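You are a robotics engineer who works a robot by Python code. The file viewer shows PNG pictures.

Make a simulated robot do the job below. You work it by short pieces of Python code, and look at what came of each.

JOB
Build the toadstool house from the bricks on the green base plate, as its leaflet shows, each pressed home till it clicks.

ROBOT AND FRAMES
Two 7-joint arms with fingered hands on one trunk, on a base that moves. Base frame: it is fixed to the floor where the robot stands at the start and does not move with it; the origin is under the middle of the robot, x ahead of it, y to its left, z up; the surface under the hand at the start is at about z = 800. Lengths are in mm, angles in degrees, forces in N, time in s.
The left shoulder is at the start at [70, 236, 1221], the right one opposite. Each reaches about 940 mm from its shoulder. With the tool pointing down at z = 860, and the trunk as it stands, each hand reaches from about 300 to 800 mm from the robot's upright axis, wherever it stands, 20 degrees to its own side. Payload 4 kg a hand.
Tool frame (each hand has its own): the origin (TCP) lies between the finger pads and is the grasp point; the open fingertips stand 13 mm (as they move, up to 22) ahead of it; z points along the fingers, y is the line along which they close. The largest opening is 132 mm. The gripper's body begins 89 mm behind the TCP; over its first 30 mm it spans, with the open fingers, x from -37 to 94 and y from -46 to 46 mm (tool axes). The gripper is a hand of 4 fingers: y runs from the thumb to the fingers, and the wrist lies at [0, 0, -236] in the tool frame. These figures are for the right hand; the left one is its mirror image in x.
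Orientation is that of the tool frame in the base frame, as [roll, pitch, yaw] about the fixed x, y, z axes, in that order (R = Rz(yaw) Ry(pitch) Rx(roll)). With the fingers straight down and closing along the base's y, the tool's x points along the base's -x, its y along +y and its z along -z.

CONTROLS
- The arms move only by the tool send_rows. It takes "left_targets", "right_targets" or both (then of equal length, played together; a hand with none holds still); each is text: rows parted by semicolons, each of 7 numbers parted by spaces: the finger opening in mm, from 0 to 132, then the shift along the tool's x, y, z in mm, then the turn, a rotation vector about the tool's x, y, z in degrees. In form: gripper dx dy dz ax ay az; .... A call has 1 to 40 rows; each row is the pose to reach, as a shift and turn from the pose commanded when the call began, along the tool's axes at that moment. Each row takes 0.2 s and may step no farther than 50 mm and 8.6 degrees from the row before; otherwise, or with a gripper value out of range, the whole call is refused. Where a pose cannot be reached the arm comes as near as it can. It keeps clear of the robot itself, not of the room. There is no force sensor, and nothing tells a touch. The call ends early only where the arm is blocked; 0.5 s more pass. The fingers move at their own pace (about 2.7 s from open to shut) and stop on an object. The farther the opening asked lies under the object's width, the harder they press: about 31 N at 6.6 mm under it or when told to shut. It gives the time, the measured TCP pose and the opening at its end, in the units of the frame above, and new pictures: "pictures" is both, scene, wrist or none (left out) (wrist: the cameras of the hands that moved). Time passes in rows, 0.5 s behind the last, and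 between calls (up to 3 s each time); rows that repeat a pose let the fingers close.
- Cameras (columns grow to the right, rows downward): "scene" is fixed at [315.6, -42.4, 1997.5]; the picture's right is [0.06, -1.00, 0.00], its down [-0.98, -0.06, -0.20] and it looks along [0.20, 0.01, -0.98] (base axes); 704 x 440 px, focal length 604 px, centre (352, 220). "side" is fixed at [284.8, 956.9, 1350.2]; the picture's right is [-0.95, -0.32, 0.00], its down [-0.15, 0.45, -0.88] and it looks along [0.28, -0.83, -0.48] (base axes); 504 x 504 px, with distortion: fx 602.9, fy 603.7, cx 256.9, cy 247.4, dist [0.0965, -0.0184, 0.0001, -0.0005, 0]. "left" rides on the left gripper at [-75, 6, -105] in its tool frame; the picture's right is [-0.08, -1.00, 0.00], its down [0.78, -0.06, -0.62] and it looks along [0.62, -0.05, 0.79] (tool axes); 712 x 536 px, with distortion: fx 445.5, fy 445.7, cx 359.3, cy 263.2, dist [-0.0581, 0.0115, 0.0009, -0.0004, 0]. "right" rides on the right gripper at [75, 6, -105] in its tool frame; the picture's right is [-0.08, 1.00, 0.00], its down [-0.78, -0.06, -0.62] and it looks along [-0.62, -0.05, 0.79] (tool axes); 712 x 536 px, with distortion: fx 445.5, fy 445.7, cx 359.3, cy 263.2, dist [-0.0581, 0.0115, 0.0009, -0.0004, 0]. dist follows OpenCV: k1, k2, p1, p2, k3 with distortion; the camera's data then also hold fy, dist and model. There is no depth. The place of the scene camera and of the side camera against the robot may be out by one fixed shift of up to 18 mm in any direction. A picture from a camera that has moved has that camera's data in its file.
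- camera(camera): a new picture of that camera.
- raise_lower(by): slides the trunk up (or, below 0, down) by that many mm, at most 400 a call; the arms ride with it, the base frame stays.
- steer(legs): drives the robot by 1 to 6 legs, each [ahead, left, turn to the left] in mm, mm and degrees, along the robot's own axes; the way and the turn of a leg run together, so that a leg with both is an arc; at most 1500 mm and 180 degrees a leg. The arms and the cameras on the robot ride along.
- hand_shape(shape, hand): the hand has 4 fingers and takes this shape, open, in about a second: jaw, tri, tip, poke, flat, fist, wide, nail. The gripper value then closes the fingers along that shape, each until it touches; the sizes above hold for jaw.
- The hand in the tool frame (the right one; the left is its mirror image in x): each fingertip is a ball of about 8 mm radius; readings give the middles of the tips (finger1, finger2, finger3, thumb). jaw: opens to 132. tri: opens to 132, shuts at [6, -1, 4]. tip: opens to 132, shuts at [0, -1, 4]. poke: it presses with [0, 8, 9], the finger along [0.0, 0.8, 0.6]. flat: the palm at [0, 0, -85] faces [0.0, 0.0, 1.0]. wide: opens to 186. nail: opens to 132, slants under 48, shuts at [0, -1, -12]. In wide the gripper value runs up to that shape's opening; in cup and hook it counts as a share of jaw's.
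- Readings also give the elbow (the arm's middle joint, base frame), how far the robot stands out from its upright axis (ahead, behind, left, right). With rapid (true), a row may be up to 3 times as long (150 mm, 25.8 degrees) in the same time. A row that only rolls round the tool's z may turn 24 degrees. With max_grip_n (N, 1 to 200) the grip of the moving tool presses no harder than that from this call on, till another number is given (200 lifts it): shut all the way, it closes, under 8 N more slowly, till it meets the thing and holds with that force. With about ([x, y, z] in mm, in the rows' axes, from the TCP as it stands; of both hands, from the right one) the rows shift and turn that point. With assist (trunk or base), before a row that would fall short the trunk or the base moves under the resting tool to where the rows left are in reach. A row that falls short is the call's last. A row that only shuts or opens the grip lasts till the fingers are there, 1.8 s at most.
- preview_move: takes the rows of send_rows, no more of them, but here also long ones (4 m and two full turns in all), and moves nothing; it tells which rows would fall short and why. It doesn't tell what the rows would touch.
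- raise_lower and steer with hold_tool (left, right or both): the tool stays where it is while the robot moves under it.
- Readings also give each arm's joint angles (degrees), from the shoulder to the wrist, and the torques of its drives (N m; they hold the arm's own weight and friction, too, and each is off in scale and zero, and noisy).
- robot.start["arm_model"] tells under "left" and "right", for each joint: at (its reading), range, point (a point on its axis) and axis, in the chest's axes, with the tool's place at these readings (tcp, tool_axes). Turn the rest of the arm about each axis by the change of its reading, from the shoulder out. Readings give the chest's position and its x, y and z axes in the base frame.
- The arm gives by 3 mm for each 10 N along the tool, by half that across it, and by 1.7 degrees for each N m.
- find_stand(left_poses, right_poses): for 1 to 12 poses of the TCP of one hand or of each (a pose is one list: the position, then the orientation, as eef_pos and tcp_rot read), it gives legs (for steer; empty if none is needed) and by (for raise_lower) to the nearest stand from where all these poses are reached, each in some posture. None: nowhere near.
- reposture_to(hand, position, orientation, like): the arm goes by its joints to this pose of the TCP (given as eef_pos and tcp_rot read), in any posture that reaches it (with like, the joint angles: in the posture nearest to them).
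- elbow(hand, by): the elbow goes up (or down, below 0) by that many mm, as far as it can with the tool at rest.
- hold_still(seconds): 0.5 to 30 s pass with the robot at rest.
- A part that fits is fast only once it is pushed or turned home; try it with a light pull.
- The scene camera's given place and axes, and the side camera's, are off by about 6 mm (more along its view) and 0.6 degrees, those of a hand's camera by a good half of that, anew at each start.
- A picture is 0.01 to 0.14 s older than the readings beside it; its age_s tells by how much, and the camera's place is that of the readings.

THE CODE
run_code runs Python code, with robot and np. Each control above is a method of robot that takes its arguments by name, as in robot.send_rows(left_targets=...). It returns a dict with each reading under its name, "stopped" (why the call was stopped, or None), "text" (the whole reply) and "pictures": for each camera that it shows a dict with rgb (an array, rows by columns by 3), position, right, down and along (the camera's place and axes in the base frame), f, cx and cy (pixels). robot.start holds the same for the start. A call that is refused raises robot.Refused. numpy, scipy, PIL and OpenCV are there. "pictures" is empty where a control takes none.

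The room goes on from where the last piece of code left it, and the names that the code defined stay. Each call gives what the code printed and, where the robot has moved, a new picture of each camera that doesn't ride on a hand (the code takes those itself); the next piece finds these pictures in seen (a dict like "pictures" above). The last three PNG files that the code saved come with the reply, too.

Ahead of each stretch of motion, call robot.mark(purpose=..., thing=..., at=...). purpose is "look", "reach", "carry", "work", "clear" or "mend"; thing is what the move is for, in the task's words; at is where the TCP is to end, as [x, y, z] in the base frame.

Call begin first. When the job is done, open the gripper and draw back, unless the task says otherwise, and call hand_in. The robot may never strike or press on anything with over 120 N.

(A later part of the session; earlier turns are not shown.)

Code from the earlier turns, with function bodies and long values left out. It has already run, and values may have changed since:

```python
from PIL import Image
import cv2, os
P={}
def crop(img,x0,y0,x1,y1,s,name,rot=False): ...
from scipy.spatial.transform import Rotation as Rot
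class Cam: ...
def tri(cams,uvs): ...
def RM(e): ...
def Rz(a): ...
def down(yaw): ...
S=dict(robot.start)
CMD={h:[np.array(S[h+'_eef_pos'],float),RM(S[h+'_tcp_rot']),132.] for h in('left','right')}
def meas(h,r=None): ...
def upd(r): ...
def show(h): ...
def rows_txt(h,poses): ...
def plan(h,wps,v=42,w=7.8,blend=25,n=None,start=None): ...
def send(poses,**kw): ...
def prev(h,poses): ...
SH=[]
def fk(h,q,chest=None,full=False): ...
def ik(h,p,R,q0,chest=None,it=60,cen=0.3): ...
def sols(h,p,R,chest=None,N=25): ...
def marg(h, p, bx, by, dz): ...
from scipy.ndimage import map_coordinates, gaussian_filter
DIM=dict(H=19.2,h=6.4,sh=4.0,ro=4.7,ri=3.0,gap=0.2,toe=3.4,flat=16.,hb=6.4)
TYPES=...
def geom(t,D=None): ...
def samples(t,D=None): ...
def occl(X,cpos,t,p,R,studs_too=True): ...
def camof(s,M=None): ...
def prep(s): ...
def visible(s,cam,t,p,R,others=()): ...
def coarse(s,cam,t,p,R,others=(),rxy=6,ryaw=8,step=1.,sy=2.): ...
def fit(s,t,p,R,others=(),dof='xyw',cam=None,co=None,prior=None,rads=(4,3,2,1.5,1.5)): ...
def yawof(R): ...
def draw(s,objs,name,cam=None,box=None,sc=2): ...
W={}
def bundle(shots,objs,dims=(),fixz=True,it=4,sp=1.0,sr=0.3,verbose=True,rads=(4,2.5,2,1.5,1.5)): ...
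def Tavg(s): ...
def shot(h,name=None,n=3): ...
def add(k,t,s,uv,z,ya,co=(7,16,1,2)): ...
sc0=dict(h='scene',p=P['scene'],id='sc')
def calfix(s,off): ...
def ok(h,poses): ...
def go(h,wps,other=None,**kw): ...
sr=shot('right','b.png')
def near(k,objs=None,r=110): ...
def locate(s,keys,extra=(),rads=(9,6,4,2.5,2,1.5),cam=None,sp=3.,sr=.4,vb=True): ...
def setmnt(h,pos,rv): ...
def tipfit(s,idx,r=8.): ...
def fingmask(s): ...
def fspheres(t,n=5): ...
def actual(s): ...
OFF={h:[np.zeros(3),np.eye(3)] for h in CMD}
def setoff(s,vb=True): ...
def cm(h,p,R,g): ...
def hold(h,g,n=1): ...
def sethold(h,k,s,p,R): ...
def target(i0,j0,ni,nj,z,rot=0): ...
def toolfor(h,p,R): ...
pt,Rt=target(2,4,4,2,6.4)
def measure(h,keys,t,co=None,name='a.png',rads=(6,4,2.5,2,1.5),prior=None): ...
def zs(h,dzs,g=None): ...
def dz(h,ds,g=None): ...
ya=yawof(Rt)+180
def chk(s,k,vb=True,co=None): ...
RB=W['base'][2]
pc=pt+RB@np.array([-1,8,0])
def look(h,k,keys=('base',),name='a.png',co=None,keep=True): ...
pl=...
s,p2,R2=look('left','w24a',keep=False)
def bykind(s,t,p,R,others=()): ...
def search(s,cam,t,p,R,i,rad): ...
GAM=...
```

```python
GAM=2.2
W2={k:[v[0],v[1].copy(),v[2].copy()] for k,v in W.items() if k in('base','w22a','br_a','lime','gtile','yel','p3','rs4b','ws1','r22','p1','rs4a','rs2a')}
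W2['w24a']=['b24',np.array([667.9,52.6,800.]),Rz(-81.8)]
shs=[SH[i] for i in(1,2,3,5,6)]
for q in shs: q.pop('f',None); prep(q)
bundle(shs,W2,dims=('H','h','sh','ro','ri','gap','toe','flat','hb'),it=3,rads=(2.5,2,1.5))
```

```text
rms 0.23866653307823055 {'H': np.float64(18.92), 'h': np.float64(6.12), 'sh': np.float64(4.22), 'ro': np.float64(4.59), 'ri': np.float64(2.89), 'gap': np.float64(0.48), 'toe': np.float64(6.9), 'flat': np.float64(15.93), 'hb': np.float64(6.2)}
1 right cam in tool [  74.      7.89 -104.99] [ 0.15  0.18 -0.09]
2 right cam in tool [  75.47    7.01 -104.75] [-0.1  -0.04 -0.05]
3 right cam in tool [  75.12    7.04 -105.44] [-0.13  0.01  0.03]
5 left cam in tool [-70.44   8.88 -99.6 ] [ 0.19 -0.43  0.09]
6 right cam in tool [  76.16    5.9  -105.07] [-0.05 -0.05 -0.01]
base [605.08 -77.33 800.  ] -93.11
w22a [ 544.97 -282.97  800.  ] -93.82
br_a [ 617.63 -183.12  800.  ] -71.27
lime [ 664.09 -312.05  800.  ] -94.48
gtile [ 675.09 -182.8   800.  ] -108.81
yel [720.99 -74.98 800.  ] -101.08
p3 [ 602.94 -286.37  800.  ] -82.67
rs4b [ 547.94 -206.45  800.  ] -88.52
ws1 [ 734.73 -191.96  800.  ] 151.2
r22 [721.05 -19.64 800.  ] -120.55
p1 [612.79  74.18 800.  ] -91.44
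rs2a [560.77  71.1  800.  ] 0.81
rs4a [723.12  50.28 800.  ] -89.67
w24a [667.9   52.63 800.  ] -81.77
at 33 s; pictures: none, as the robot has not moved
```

```python
DIM.update(H=19.1,h=6.3,hb=6.3,sh=4.25,ro=4.6,ri=2.9,gap=.45,toe=7.1,flat=15.95)
for k in W2:
    if k!='w24a': W[k]=W2[k]
setmnt('left',[-70.5,8.2,-99.9],[0.2,-0.46,0.1]); setmnt('right',[75.3,6.9,-105.2],[-0.05,0,-0.02])
PLACED={'w24a':(2,4,4,2,6.4,0)}
def sync():
    for k,a in PLACED.items(): W[k][1],W[k][2]=target(*a)
sync()
CYL=[]
for uv in [(473,145),(508,107),(549,90),(541,121),(538,157),(578,159),(539,191),(576,196),(574,233),(251,68)]:
    p=sc0['cam'].back(uv,815)[0]; CYL+=[('puz',p[0],p[1],27,813),('knob',p[0],p[1],8,832)]
p=sc0['cam'].back((670,165),820)[0]; CYL.append(('turtle',p[0],p[1],125,825))
for uv in[(617,117),(617,208)]: p=sc0['cam'].back(uv,810)[0]; CYL.append(('foot',p[0],p[1],25,813))
CYL.append(('tower',679,135.5,22,878))
for n,uv,r_,z in[('redtower',(36,141),28,870),('grey',(67,188),30,850),('grey',(32,185),30,850),('tube',(85,107),24,900),('tube',(66,90),24,920)]:
    p=sc0['cam'].back(uv,825)[0]; CYL.append((n,p[0],p[1],r_,z))
for uv in[(133,74),(197,79),(122,135),(188,141)]: p=sc0['cam'].back(uv,825)[0]; CYL.append(('peg',p[0],p[1],20,826))
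print([(c[0],round(c[1]),round(c[2])) for c in CYL])
def tips_for(g,shape='tip'):
    a=g/2+8.3
    if shape=='jaw': return [np.array([x,a,5.]) for x in(23,0,-23)]+[np.array([0,-a-.5,4.])]
    return [np.array([23,101.5,-10.5]),np.array([0,a,5.]),np.array([-23,101.5,-10.5]),np.array([0,-a-.5,4.])]
def handsph(h,g,shape='tip'):
    o=[];lab=[]
    for j,t in enumerate(tips_for(g,shape)):
        q=fspheres(t,5); o+=q; lab+=[['f1','f2','f3','th'][j]]*len(q)
    sg=1 if h=='right' else -1
    for X,r_ in(((78*sg,6,-108),20),((50*sg,6,-112),15),((0,0,-110),45),((0,0,-170),48),((0,0,-236),50)): o.append((np.array(X,float),r_)); lab.append('body')
    return np.array([x[0] for x in o]),np.array([x[1] for x in o]),lab
def clear(h,p,R,g,skip=(),shape='tip',top=3,objs=None):
    X,r_,lab=handsph(h,g,shape); X=X@R.T+p; out=[]
    for k,(t,pk,Rk) in (objs or W).items():
        if k in skip: continue
        V,N,O,E,st=geom(t); x=(X-pk)@Rk; f=x@N.T-O
        box=np.linalg.norm(np.maximum(np.c_[np.abs(x[:,0])-V[:,0].max(),np.abs(x[:,1])-V[:,1].max(),x[:,2]-V[:,2].max()],0),axis=1)
        d=np.maximum(box,f.max(1))
        if len(st):
            dr=np.maximum(np.linalg.norm(x[:,None,:2]-st[None,:,:2],axis=2).min(1)-4.7,0); d=np.minimum(d,np.hypot(dr,np.maximum(x[:,2]-st[0,2]-4.4,0)))
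        d=d-r_; out.append((d.min(),k,lab[d.argmin()]))
    for n,cx,cy,cr,cz in CYL:
        d=np.hypot(np.maximum(np.hypot(X[:,0]-cx,X[:,1]-cy)-cr,0),np.maximum(X[:,2]-cz,0))-r_; out.append((d.min(),n,lab[d.argmin()]))
    d=np.linalg.norm(np.maximum(np.c_[np.abs(X[:,0]-752)-117,np.abs(X[:,1]-369)-113,X[:,2]-816],0),axis=1)-r_; out.append((d.min(),'castle',lab[d.argmin()]))
    dp=(789+(X[:,1]+95)*.027+(X[:,2]-800)*.35-X[:,0])*.944; dy=np.maximum(np.abs(X[:,1]+94)-213,0)
    d=np.hypot(np.maximum(dp,0),dy)-r_; out.append((d.min(),'leaflet',lab[d.argmin()]))
    return [(round(float(a),1),b,c) for a,b,c in sorted(out)[:top]]
def opts(h,k,zs_=None,extra=9):
    t,p,R=W[k]; nx,ny=TYPES[t][:2]; thin=TYPES[t][2]=='h'
    for a in(0,90,180,270):
        ya=(yawof(R)+a+100)%360-100; g=(ny if a%180==0 else nx)*16+extra
        if TYPES[t][4] and a%180==0: continue
        off=R@np.array([0,4.,0]) if TYPES[t][4] else 0
        print(k,h,'rel',a,'yaw %.0f'%ya,clear(h,p+off+[0,0,13.3 if thin else 21.5],down(ya),g,skip=[k]))
for k in('gtile','w22a','br_a','lime','yel','p3','ws1','ws2','r22','rs4b'): opts('right',k)
for k in('br_b','w22b','w24b','p1','p2','rs4a','rs2a','rs2b','wtile'): opts('left',k)
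```

```text
[('puz', 724, -284), ('knob', 724, -284), ('puz', 812, -356), ('knob', 812, -356), ('puz', 855, -442), ('knob', 855, -442), ('puz', 785, -425), ('knob', 785, -425), ('puz', 707, -419), ('knob', 707, -419), ('puz', 707, -502), ('knob', 707, -502), ('puz', 634, -421), ('knob', 634, -421), ('puz', 629, -497), ('knob', 629, -497), ('puz', 552, -492), ('knob', 552, -492), ('puz', 865, 190), ('knob', 865, 190), ('turtle', 705, -689), ('foot', 806, -587), ('foot', 610, -582), ('tower', 679, 136), ('redtower', 673, 612), ('grey', 578, 534), ('grey', 580, 606), ('tube', 752, 523), ('tube', 787, 568), ('peg', 831, 433), ('peg', 828, 299), ('peg', 696, 439), ('peg', 692, 302)]
gtile right rel 0 yaw 251 [(-3.8, 'ws1', 'f2'), (-0.6, 'br_a', 'th'), (7.2, 'leaflet', 'f1')]
gtile right rel 90 yaw -19 [(6.1, 'yel', 'f3'), (14.1, 'base', 'f2'), (24.0, 'br_a', 'th')]
gtile right rel 180 yaw 71 [(-4.3, 'ws1', 'th'), (-0.3, 'br_a', 'f2'), (2.2, 'rs4b', 'f1')]
gtile right rel 270 yaw 161 [(3.0, 'lime', 'f1'), (7.1, 'p3', 'f3'), (13.2, 'base', 'th')]
w22a right rel 0 yaw -94 [(3.7, 'lime', 'f3'), (8.5, 'p3', 'f2'), (36.8, 'rs4b', 'th')]
w22a right rel 90 yaw -4 [(3.2, 'rs4b', 'f2'), (20.1, 'br_a', 'f3'), (29.1, 'p3', 'f2')]
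w22a right rel 180 yaw 86 [(7.8, 'p3', 'th'), (37.6, 'rs4b', 'f2'), (53.4, 'lime', 'th')]
w22a right rel 270 yaw 176 [(2.8, 'rs4b', 'th'), (28.3, 'p3', 'th'), (49.6, 'puz', 'f1')]
br_a right rel 0 yaw -71 [(8.8, 'ws1', 'f3'), (10.7, 'gtile', 'f2'), (11.9, 'rs4b', 'th')]
br_a right rel 90 yaw 19 [(-3.7, 'w24a', 'f3'), (9.7, 'base', 'f2'), (22.8, 'p3', 'th')]
br_a right rel 180 yaw 109 [(9.9, 'gtile', 'th'), (12.3, 'rs4b', 'f2'), (23.3, 'base', 'th')]
br_a right rel 270 yaw 199 [(8.9, 'base', 'th'), (17.0, 'p3', 'f3'), (18.2, 'lime', 'f3')]
lime right rel 0 yaw -94 [(8.0, 'puz', 'f2'), (8.1, 'p3', 'th'), (17.5, 'knob', 'f2')]
lime right rel 90 yaw -4 [(15.6, 'br_a', 'f1'), (18.7, 'ws1', 'f3'), (21.3, 'gtile', 'f3')]
lime right rel 180 yaw 86 [(3.6, 'w22a', 'f3'), (7.5, 'puz', 'th'), (8.8, 'p3', 'f2')]
lime right rel 270 yaw 176 [(-6.1, 'knob', 'f3'), (11.0, 'puz', 'f3'), (11.0, 'puz', 'f1')]
yel right rel 0 yaw 259 [(-11.0, 'leaflet', 'f1'), (11.3, 'base', 'th'), (27.8, 'w24a', 'th')]
yel right rel 90 yaw -11 [(-9.0, 'r22', 'f2'), (-1.0, 'rs4a', 'f1'), (27.3, 'leaflet', 'f3')]
yel right rel 180 yaw 79 [(-8.0, 'w24a', 'f1'), (5.5, 'base', 'f3'), (17.9, 'leaflet', 'th')]
yel right rel 270 yaw 169 [(-9.2, 'r22', 'th'), (-0.5, 'ws1', 'f1'), (9.5, 'gtile', 'f3')]
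p3 right rel 0 yaw -83 [(-3.2, 'w22a', 'th'), (2.8, 'puz', 'f3'), (5.1, 'knob', 'f3')]
p3 right rel 90 yaw 7 [(-5.6, 'br_a', 'f3'), (-1.9, 'rs4b', 'f1'), (31.1, 'lime', 'th')]
p3 right rel 180 yaw 97 [(-2.9, 'w22a', 'f2'), (6.3, 'lime', 'th'), (36.0, 'rs4b', 'f3')]
p3 right rel 270 yaw 187 [(7.0, 'puz', 'f1'), (16.0, 'br_a', 'th'), (20.7, 'rs4b', 'th')]
ws1 right rel 90 yaw 241 [(-11.5, 'leaflet', 'f1'), (9.0, 'gtile', 'th'), (43.0, 'base', 'th')]
ws1 right rel 270 yaw 61 [(3.1, 'br_a', 'f1'), (9.8, 'gtile', 'f2'), (11.7, 'leaflet', 'th')]
ws2 right rel 90 yaw 236 [(16.3, 'puz', 'th'), (16.7, 'foot', 'f2'), (24.1, 'knob', 'th')]
ws2 right rel 270 yaw 56 [(6.0, 'knob', 'f1'), (10.0, 'knob', 'f3'), (11.0, 'puz', 'f3')]
r22 right rel 0 yaw 239 [(-11.0, 'leaflet', 'f1'), (16.6, 'rs4a', 'th'), (19.9, 'base', 'th')]
r22 right rel 90 yaw -31 [(2.0, 'rs4a', 'f2'), (3.2, 'leaflet', 'f3'), (7.3, 'yel', 'th')]
r22 right rel 180 yaw 59 [(17.2, 'rs4a', 'f2'), (19.4, 'p1', 'f1'), (20.8, 'base', 'f2')]
r22 right rel 270 yaw 149 [(1.3, 'rs4a', 'th'), (7.2, 'w24a', 'f3'), (7.9, 'yel', 'f2')]
rs4b right rel 90 yaw 1 [(5.5, 'w22a', 'th'), (13.7, 'base', 'f3'), (22.3, 'p3', 'th')]
rs4b right rel 270 yaw 181 [(6.4, 'w22a', 'f2'), (16.4, 'base', 'th'), (18.8, 'p3', 'f1')]
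br_b left rel 0 yaw -98 [(-12.0, 'tube', 'f3'), (-9.5, 'tube', 'f1'), (4.2, 'grey', 'th')]
br_b left rel 90 yaw -8 [(-13.5, 'redtower', 'f2'), (5.4, 'tube', 'body'), (9.5, 'tube', 'body')]
br_b left rel 180 yaw 82 [(-11.0, 'grey', 'f1'), (-11.0, 'grey', 'f3'), (-10.6, 'tube', 'th')]
br_b left rel 270 yaw 172 [(-13.5, 'redtower', 'th'), (-2.0, 'peg', 'f1'), (8.0, 'castle', 'f1')]
w22b left rel 0 yaw -88 [(3.6, 'blue', 'th'), (6.4, 'puz', 'f2'), (9.9, 'leaflet', 'body')]
w22b left rel 90 yaw 2 [(-0.5, 'leaflet', 'th'), (2.6, 'peg', 'f3'), (8.0, 'castle', 'f1')]
w22b left rel 180 yaw 92 [(-8.0, 'tower', 'f1'), (4.0, 'blue', 'f2'), (5.7, 'puz', 'th')]
w22b left rel 270 yaw 182 [(-12.2, 'leaflet', 'f1'), (32.3, 'puz', 'th'), (33.4, 'blue', 'th')]
w24b left rel 0 yaw -94 [(-12.0, 'tower', 'f3'), (7.5, 'blue', 'f1'), (8.3, 'p2', 'th')]
w24b left rel 90 yaw -4 [(7.0, 'rs2b', 'f1'), (7.0, 'p1', 'th'), (8.0, 'castle', 'f3')]
w24b left rel 180 yaw 86 [(5.4, 'tower', 'th'), (9.1, 'p2', 'f2'), (48.2, 'p1', 'th')]
w24b left rel 270 yaw 176 [(3.0, 'rs2a', 'f3'), (7.7, 'p1', 'f2'), (17.5, 'tower', 'f1')]
p1 left rel 0 yaw -91 [(-9.0, 'rs2a', 'th'), (1.5, 'rs4a', 'f3'), (6.0, 'tower', 'f1')]
p1 left rel 90 yaw -1 [(-2.9, 'w24b', 'f1'), (7.7, 'tower', 'f3'), (17.8, 'base', 'th')]
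p1 left rel 180 yaw 89 [(-8.5, 'rs2a', 'f2'), (27.9, 'tower', 'th'), (33.4, 'p2', 'f3')]
p1 left rel 270 yaw 179 [(1.5, 'w24b', 'th'), (5.1, 'base', 'f1'), (11.1, 'w24a', 'f1')]
p2 left rel 0 yaw -93 [(-3.3, 'w24b', 'f2'), (0.3, 'tower', 'f3'), (31.9, 'p1', 'f3')]
p2 left rel 90 yaw -3 [(1.8, 'rs2b', 'f3'), (19.8, 'rs2a', 'th'), (39.2, 'w24b', 'f2')]
p2 left rel 180 yaw 87 [(-3.5, 'w24b', 'th'), (44.5, 'tower', 'th'), (46.0, 'p1', 'th')]
p2 left rel 270 yaw 177 [(-7.7, 'rs2a', 'f1'), (24.0, 'p1', 'f1'), (29.4, 'rs2b', 'th')]
rs4a left rel 90 yaw 0 [(-8.3, 'tower', 'f1'), (-1.2, 'r22', 'th'), (11.5, 'leaflet', 'body')]
rs4a left rel 270 yaw 180 [(-0.4, 'r22', 'f2'), (16.8, 'yel', 'f3'), (18.4, 'tower', 'th')]
rs2a left rel 90 yaw 91 [(4.2, 'p1', 'th'), (48.7, 'p2', 'f2'), (49.6, 'tower', 'th')]
rs2a left rel 270 yaw -89 [(4.7, 'p1', 'f2'), (9.8, 'tower', 'f1'), (38.9, 'rs4a', 'f3')]
rs2b left rel 90 yaw 71 [(19.2, 'castle', 'th'), (49.4, 'peg', 'th'), (60.3, 'p2', 'th')]
rs2b left rel 270 yaw 251 [(-0.8, 'peg', 'f1'), (8.0, 'castle', 'f1'), (38.6, 'w24b', 'f3')]
wtile left rel 0 yaw -98 [(-8.0, 'peg', 'f1'), (-5.9, 'castle', 'f2'), (50.0, 'grey', 'th')]
wtile left rel 90 yaw -8 [(-11.2, 'grey', 'f1'), (11.4, 'br_b', 'f3'), (21.8, 'castle', 'f2')]
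wtile left rel 180 yaw 82 [(-6.1, 'castle', 'th'), (22.7, 'peg', 'th'), (34.7, 'grey', 'f3')]
wtile left rel 270 yaw 172 [(7.1, 'grey', 'th'), (20.5, 'castle', 'f1'), (24.0, 'rs2b', 'f3')]
at 33 s; pictures: none, as the robot has not moved
```

```python
t,p,R=W['gtile']; yaR=yawof(R)+90
robot.mark(purpose='reach',thing='grey 2x2 tile',at=[float(p[0]),float(p[1]),813])
OFF['right']=[np.zeros(3),np.eye(3)]
setoff(sr) 
p0=CMD['left'][0]
plL=plan('left',[(p0+[-5,40,60],down(95),60),((610,420,990),down(172),60)])
plR=plan('right',[cm('right',[668,-215,900],down(yaR),44),cm('right',[p[0],p[1],850],down(yaR),44)],n=len(plL)-3)
plR=hold('right',60,3)+plR
ok('left',plL); ok('right',plR)
r=send({'left':plL,'right':plR})
s=shot('right'); print(s['tips'])
ks=['gtile','ws1','yel','br_a','base','r22','lime']
locate(s,ks); setoff(s)
draw(s,[W[k] for k in ks],'a.png',cam=s['cam'])
sl=shot('left','b.png')
crop(P['scene']['rgb'],0,60,150,220,7,'c.png')
```

```text
actual [ 654.32 -320.41  951.13] cmd-actual [ 0.68  0.41 -1.13] [ 0.03  0.02 -0.06]
left t 36.7 pos [606.3 421.  990.3] err [-3.7  1.   0.3] rot err [-0.   0.  -0.1] grip 59.0 stopped None
right t 36.7 pos [ 675.  -182.5  847.5] err [-0.77 -0.11 -1.37] rot err [-0.03 -0.02  0.16] grip 44.2 stopped None
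[[ 23.1  95.3  -6. ]
 [  0.5  30.1   5.1]
 [-22.5  94.1  -6.2]
 [ -0.2 -31.5   3.8]]
locate n 654 / 788 rms 0.64 shift [ 0.55 -0.36  0.14  0.06 -0.11 -0.03] mount [  74.66    6.73 -105.34] [-0.14 -0.08  0.01]
actual [ 675.98 -183.11  849.03] cmd-actual [-0.21  0.72 -0.16] [-0.07  0.12 -0.14]
at 37 s; pictures: scene, side, a.png, b.png, c.png
```

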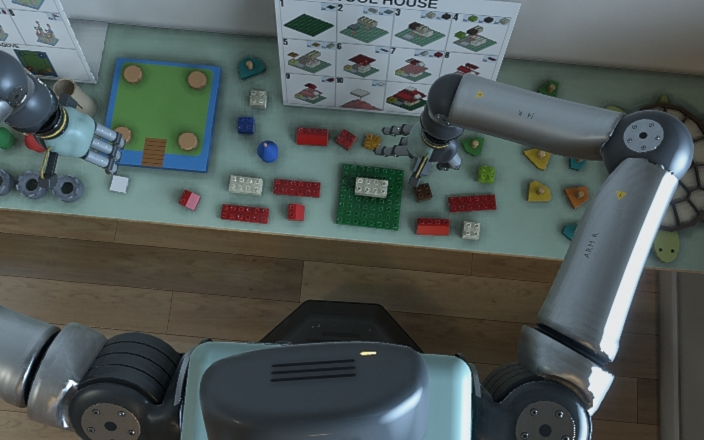

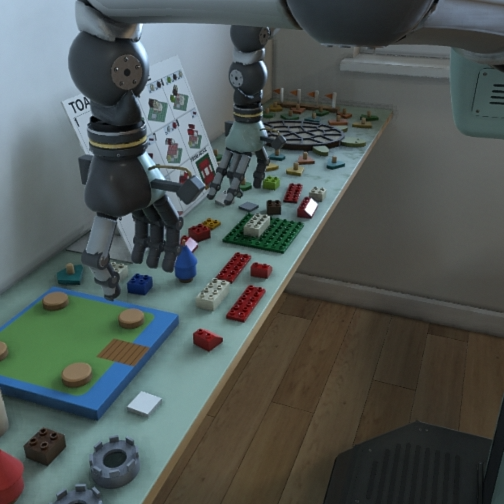

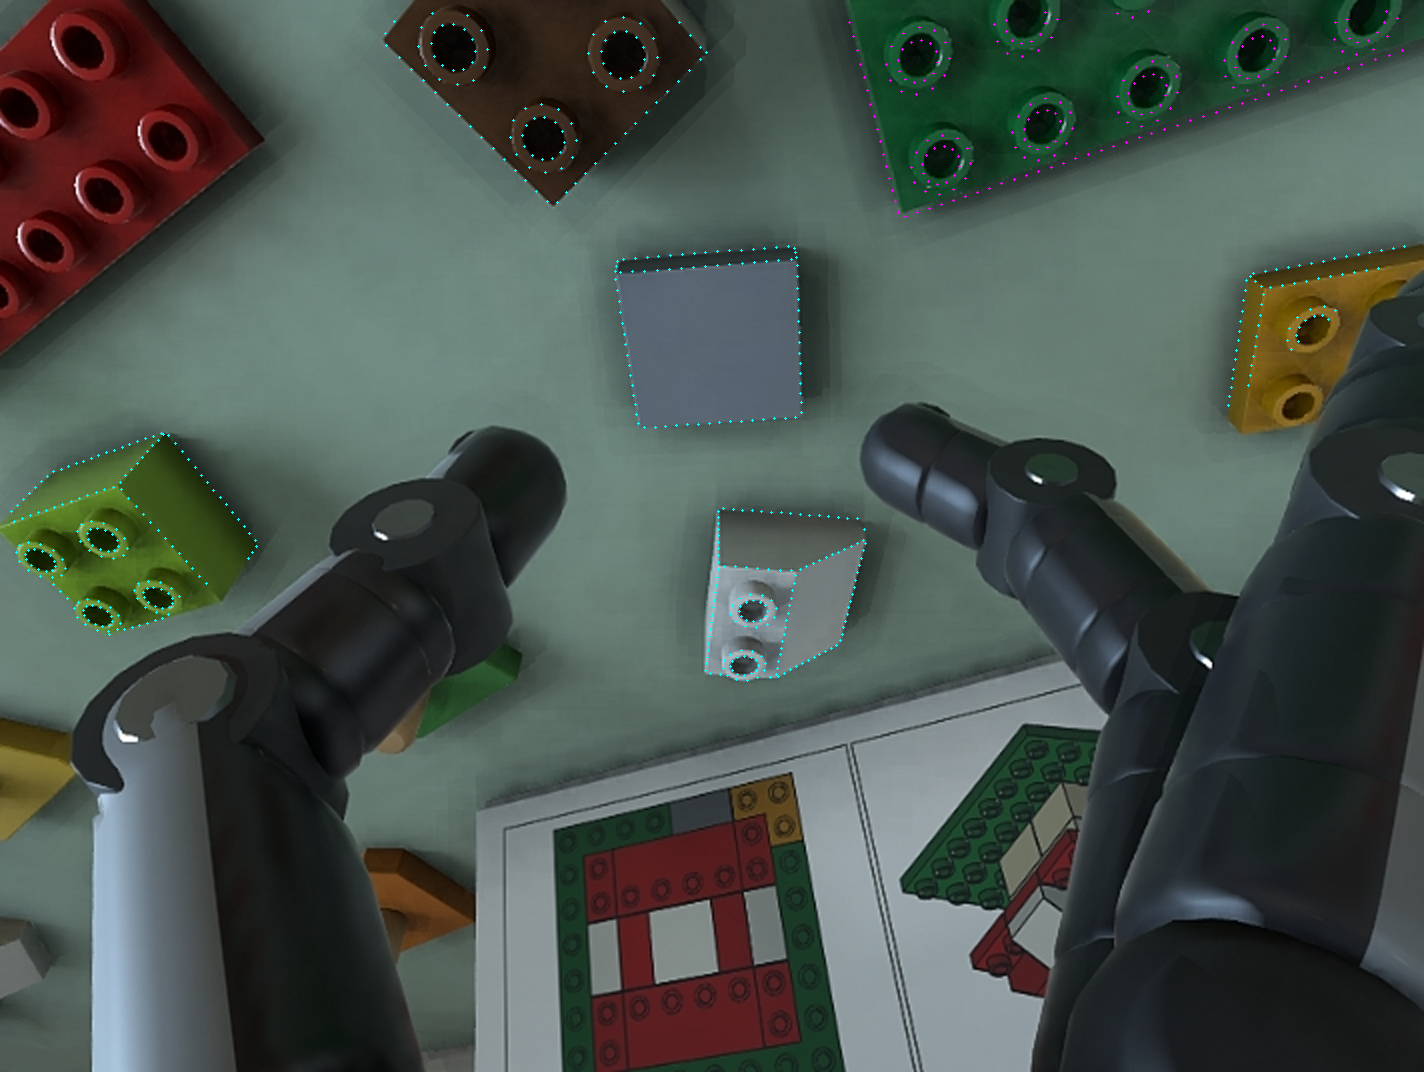

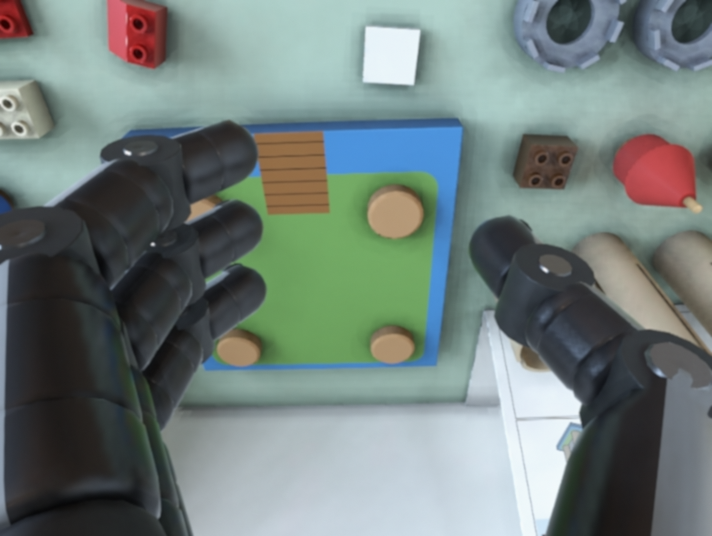

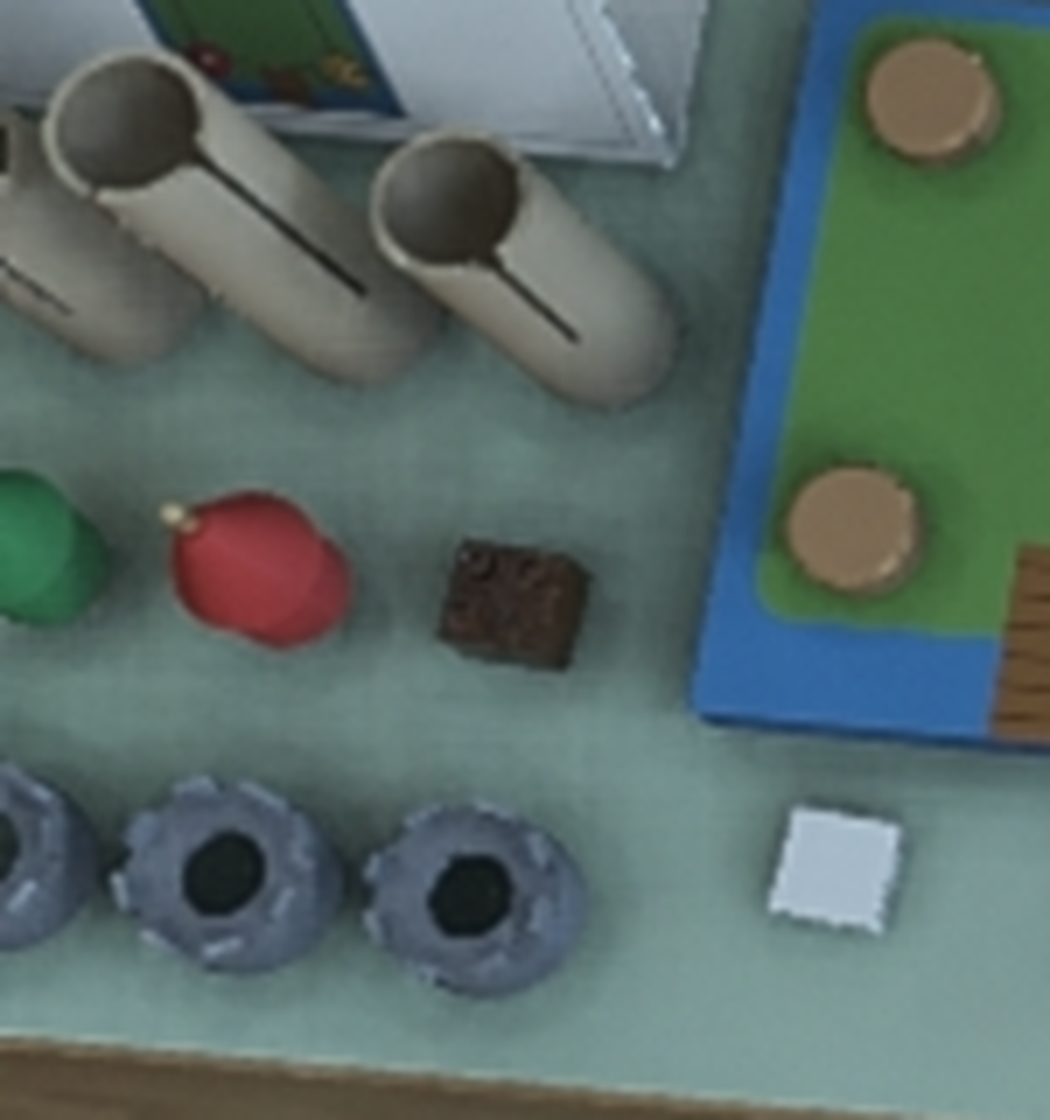

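```python
def tips_for(g,shape='tip'):
    a=g/2+8.3
    if shape=='jaw': return [np.array([x,a,5.]) for x in(23,0,-23)]+[np.array([0,-a-.5,4.])]
    return [np.array([23,96,-6.]),np.array([0,a,5.]),np.array([-23,96,-6.]),np.array([0,-a-.5,4.])]
def refit(s,k,co=None):
    p,R,inf=fit(s,*W[k],others=near(k),cam=s['cam'],co=co); print(k,'moved',p-W[k][1],round(yawof(R)-yawof(W[k][2]),2),inf['n'],inf['rms']); W[k][1:]=[p,R]
    if k=='base': sync()
locate(s,['gtile','ws1','yel','br_a','lime','p3']); setoff(s); refit(s,'base'); refit(s,'gtile')
t,p,R=W['gtile']; yaR=yawof(R)+90; Rg=down(yaR); pg=p+Rg@np.array([0,.3,0])
print(clear('right',pg+[0,0,12.6],Rg,42,skip=['gtile']))
pl=[cm('right',pg+[0,0,z],Rg,42) for z in(38,24,16,12.6)]
pl+=[(pl[-1][0],pl[-1][1],22)]
r=send({'right':pl},max_grip_n=14)
s=shot('right'); print(s['tips'])
def grabbed(h,k,keys,name='a.png',co=(2,4,.5,1)):
    s=shot(h); locate(s,keys,extra=[W[k]]); o=OFF[h]; setoff(s)
    p2,R2,inf=fit(s,*W[k],cam=s['cam'],dof='xyzuvw',co=co,prior=[3,3,1.5,3,3,5]); print(k,p2-W[k][1],Rot.from_matrix(R2@W[k][2].T).as_rotvec(degrees=True),inf['n'],inf['rms'],'tips',s['tips'].ravel())
    sethold(h,k,s,p2,R2)
    if name: draw(s,[W[q] for q in keys]+[[W[k][0],p2,R2]],name,cam=s['cam'])
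    return s
s=grabbed('right','gtile',['ws1','yel','br_a','lime','p3','base'])
```

```text
locate n 716 / 754 rms 0.42 shift [ 0.73 -0.36  0.41  0.08 -0.   -0.01] mount [  74.5     6.79 -105.61] [-0.12  0.02 -0.01]
actual [ 675.98 -183.05  849.16] cmd-actual [-0.21  0.66 -0.29] [-0.09  0.02 -0.16]
base moved [-0.92  0.47  0.  ] 0.16 204 0.45
gtile moved [ 0.04 -0.01  0.  ] 0.14 80 0.37
[(4.6, 'yel', 'f3'), (12.6, 'base', 'f1'), (24.2, 'br_a', 'th')]
right t 38.5 pos [ 676.  -181.7  814.4] err [0.98 0.16 2.09] rot err [-0.41  0.05  0.03] grip 33.3 stopped None
[[ 23.3 101.9 -11.5]
 [ -0.4  24.1   5.2]
 [-22.8 103.4 -12.8]
 [  0.2 -27.1   4.3]]
locate n 580 / 602 rms 0.47 shift [-0.41 -1.79 -0.23  0.27 -0.08 -0.02] mount [  75.11    5.08 -104.96] [-0.33  0.01 -0.  ]
actual [ 674.96 -183.46  814.33] cmd-actual [ 0.06  1.61 -2.01] [ 0.06  0.01 -0.11]
gtile [ 0.24  0.07 -0.23] [ 0.75 -0.39  0.28] 70 0.43 tips [ 23.3 101.9 -11.5  -0.4  24.1   5.2 -22.8 103.4 -12.8   0.2 -27.1   4.3]
in hand [-0.14  0.86 14.56] tilt/yaw [  0.09   0.99 -89.68]
at 38 s; pictures: scene, side, a.png
```

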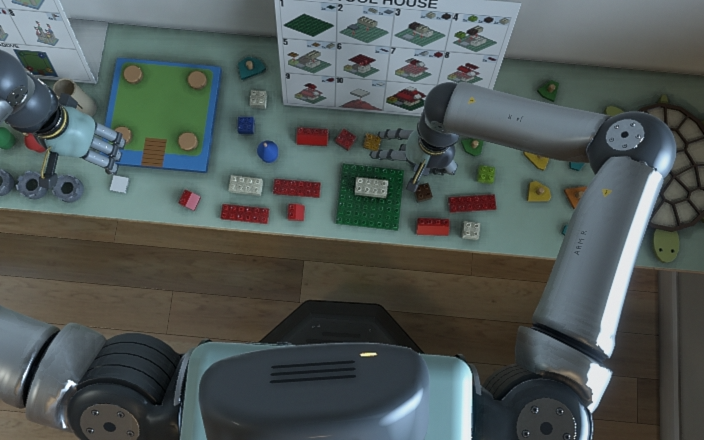

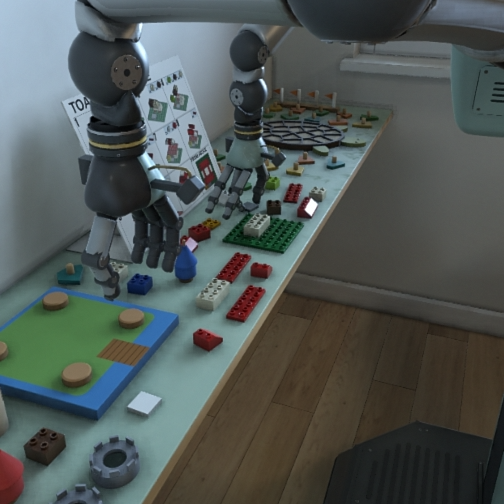

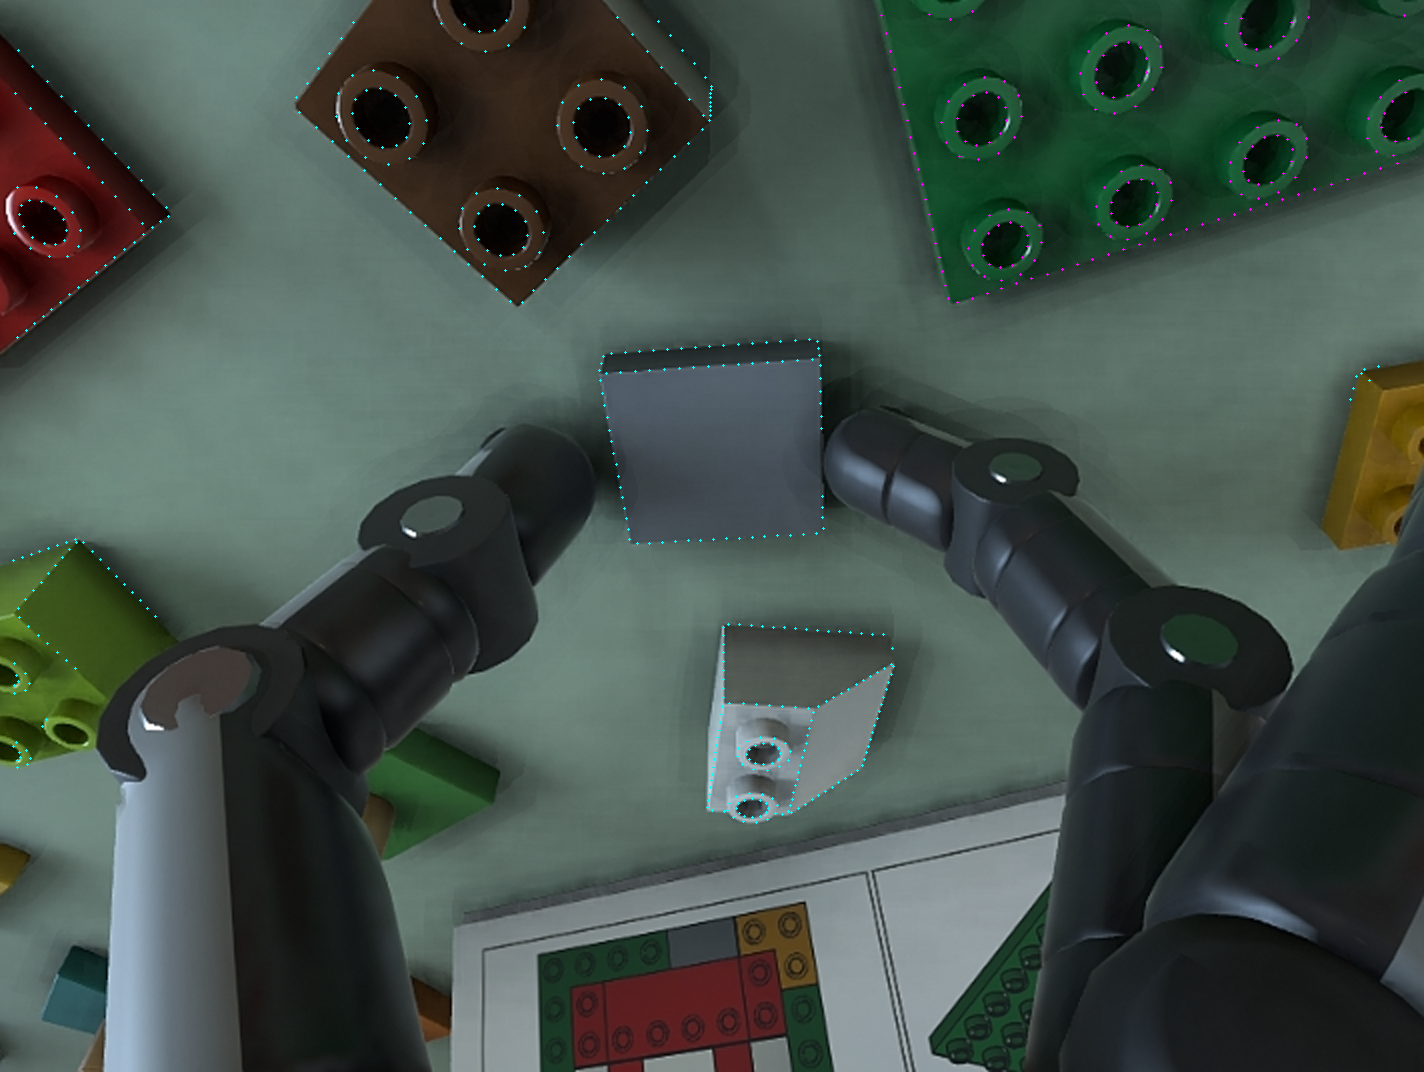

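```python
r=send({'right':dz('right',[1.5,1.5,1.5],20)})
s=grabbed('right','gtile',['ws1','yel','br_a','lime','p3','base'])
```

```text
right t 39.5 pos [ 675.9 -182.3  815.6] err [ 0.88 -0.44  1.79] rot err [-0.03 -0.08  0.03] grip 25.5 stopped None
locate n 596 / 615 rms 0.50 shift [-0.21 -0.43 -0.16  0.1  -0.04  0.09] mount [  75.37    6.43 -105.03] [-0.16 -0.   -0.11]
actual [ 675.28 -182.49  815.11] cmd-actual [-0.26  0.64 -1.3 ] [-0.03  0.04 -0.14]
gtile [-0.2  -1.34 -0.32] [ 0.72 -0.05  0.26] 59 0.37 tips [ 22.6  95.1  -5.7  -0.8  18.2   3.6 -23.6  91.8  -4.5   0.2 -21.9   3.6]
in hand [-0.18 -1.67 15.43] tilt/yaw [ -0.22   0.75 -89.73]
at 40 s; pictures: scene, side, a.png
```

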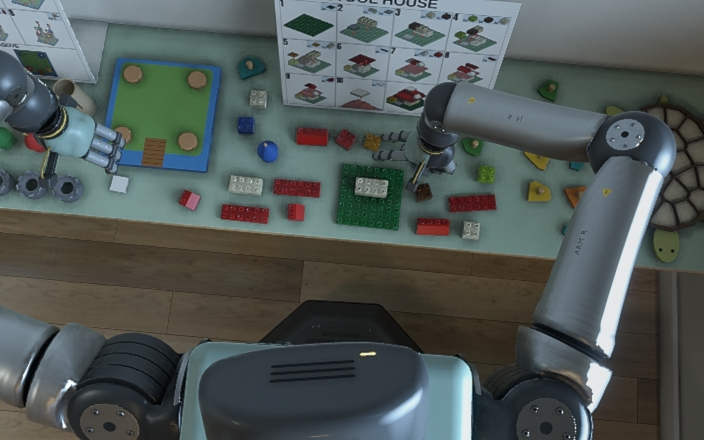

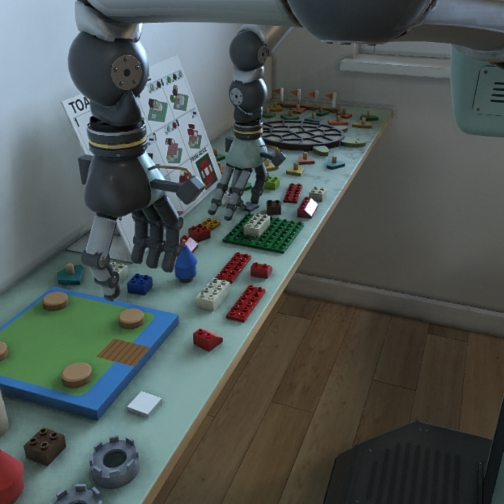

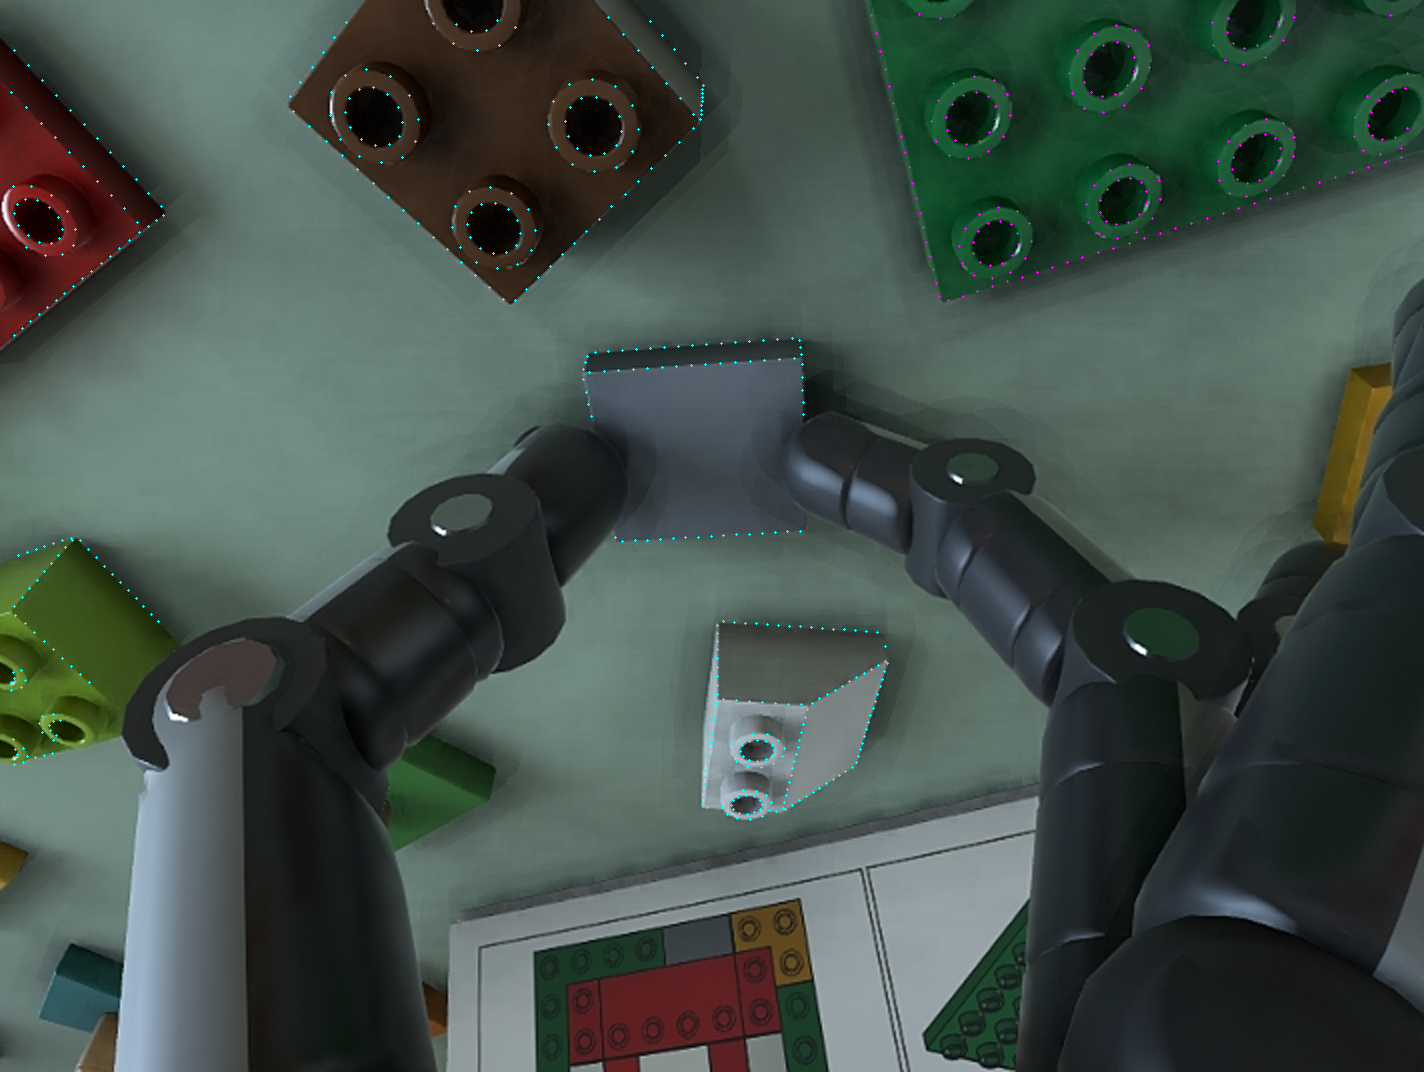

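```python
robot.mark(purpose='mend',thing='grey 2x2 tile (grip anew with the nails)',at=[675,-184,813])
r=send({'right':dz('right',[2],40)+dz('right',[10,22],40)},max_grip_n=200)
r=robot.hand_shape(shape='nail',hand='right'); upd(r); print(S['right_fingertips'],S['right_grip_width'])
r=send({'right':hold('right',42)})
s=shot('right'); print(s['tips'],s['g'])
locate(s,['ws1','br_a','lime','p3','base']); setoff(s); refit(s,'gtile',co=(3,4,.5,1))
Image.fromarray(cv2.resize(s['p']['rgb'],None,fx=2,fy=2,interpolation=cv2.INTER_CUBIC)).save('a.png')
```

```text
right t 40.6 pos [ 675.6 -182.2  836.1] err [ 0.58 -0.34  0.29] rot err [-0.    0.01  0.03] grip 38.6 stopped None
[[23.2, 100.9, -10.6], [-0.4, 72.9, 6.5], [-23.4, 102.4, -12.3], [-0.2, -72.9, 4.9]] 132.0
right t 44.2 pos [ 675.5 -182.2  836.4] err [ 0.48 -0.34  0.59] rot err [-0.    0.01  0.03] grip 35.6 stopped None
[[ 22.8  96.4  -6.6]
 [  0.   21.7 -12.2]
 [-23.4  97.1  -8.3]
 [  0.7 -28.7 -12.1]] 35.6
locate n 694 / 730 rms 0.45 shift [-0.74 -0.51  0.54  0.06 -0.02  0.07] mount [  75.84    6.18 -105.74] [-0.11  0.   -0.09]
actual [ 674.95 -182.27  836.52] cmd-actual [ 0.07  0.42 -0.7 ] [-0.04 -0.04 -0.13]
gtile moved [-0.42 -1.43  0.  ] -0.22 81 0.45
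at 44 s; pictures: scene, side, a.png
```

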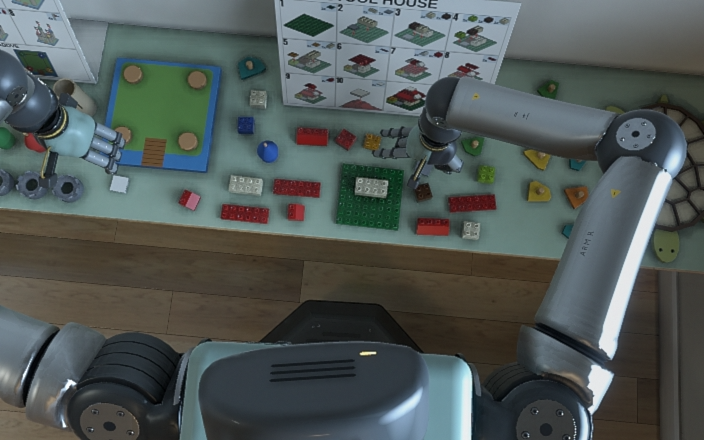

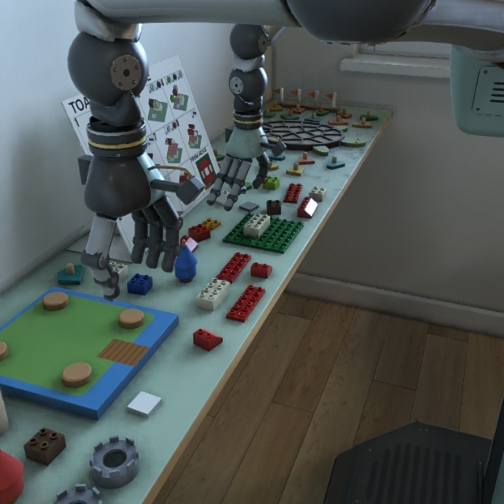

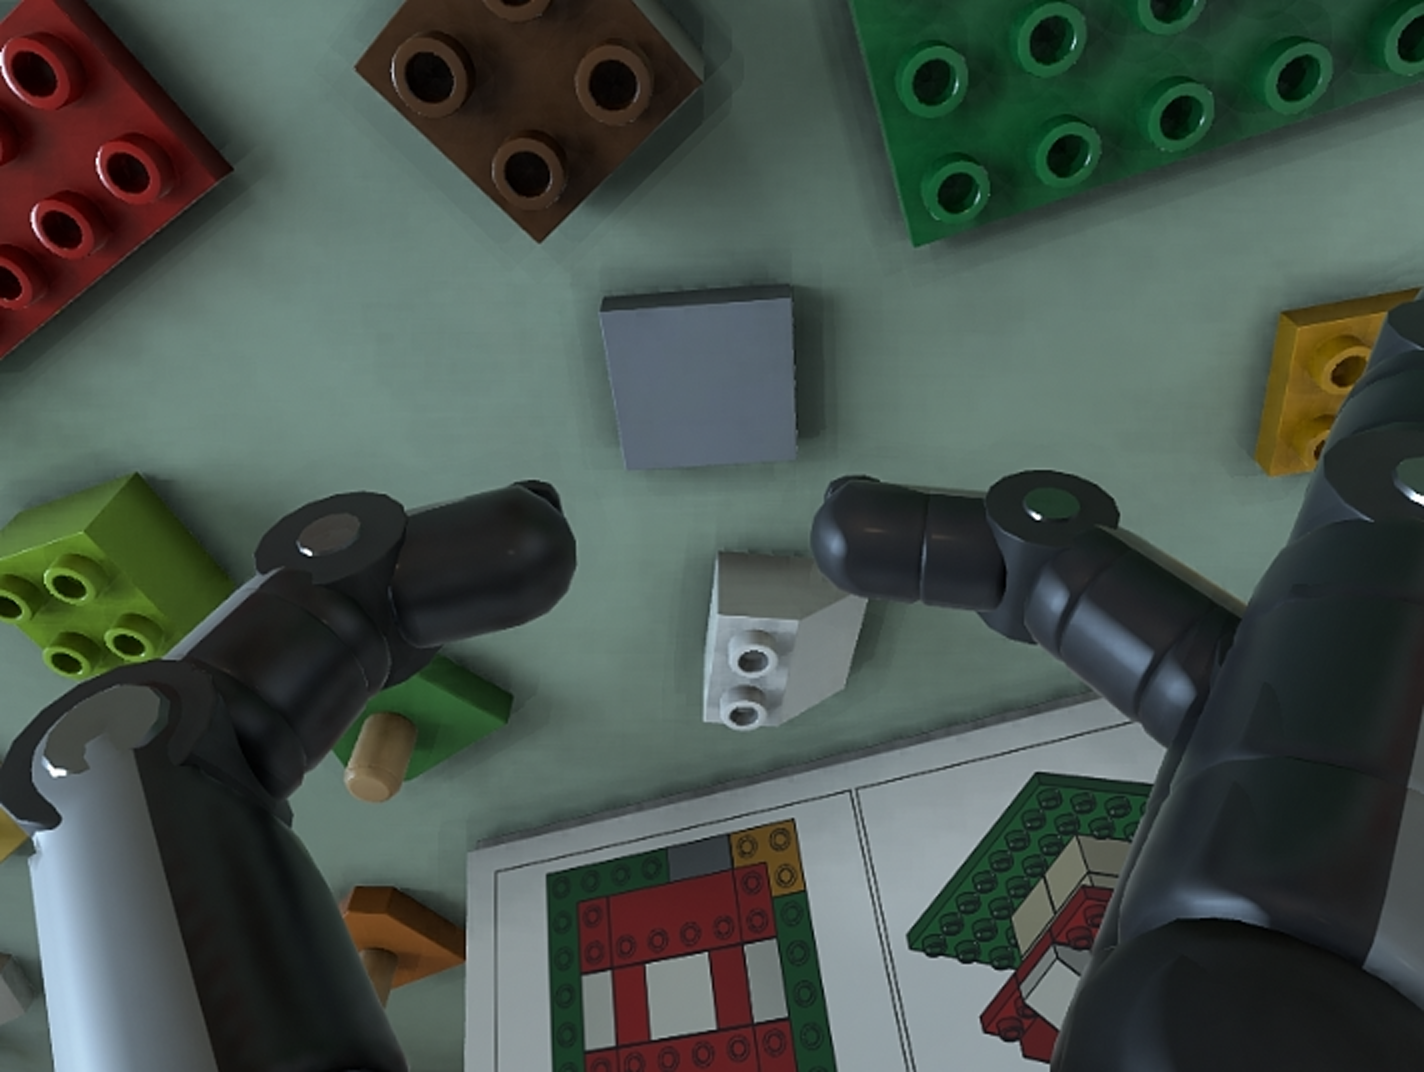

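```python
r=robot.hold_still(seconds=0.5); upd(r); print(S['right_fingertips'],S['right_grip_width'],S['clock'])
s=shot('right'); sd=shot('side'); 
Image.fromarray(cv2.resize(s['p']['rgb'],None,fx=2,fy=2,interpolation=cv2.INTER_CUBIC)).save('a.png')
crop(sd['p']['rgb'],180,120,320,250,8,'b.png')
```

```text
[[23.2, 103.0, -12.2], [-0.1, 28.9, -11.8], [-23.2, 100.2, -9.9], [-0.4, -30.8, -11.9]] 40.4 44.7
at 45 s; pictures: scene, side, a.png, b.png
```

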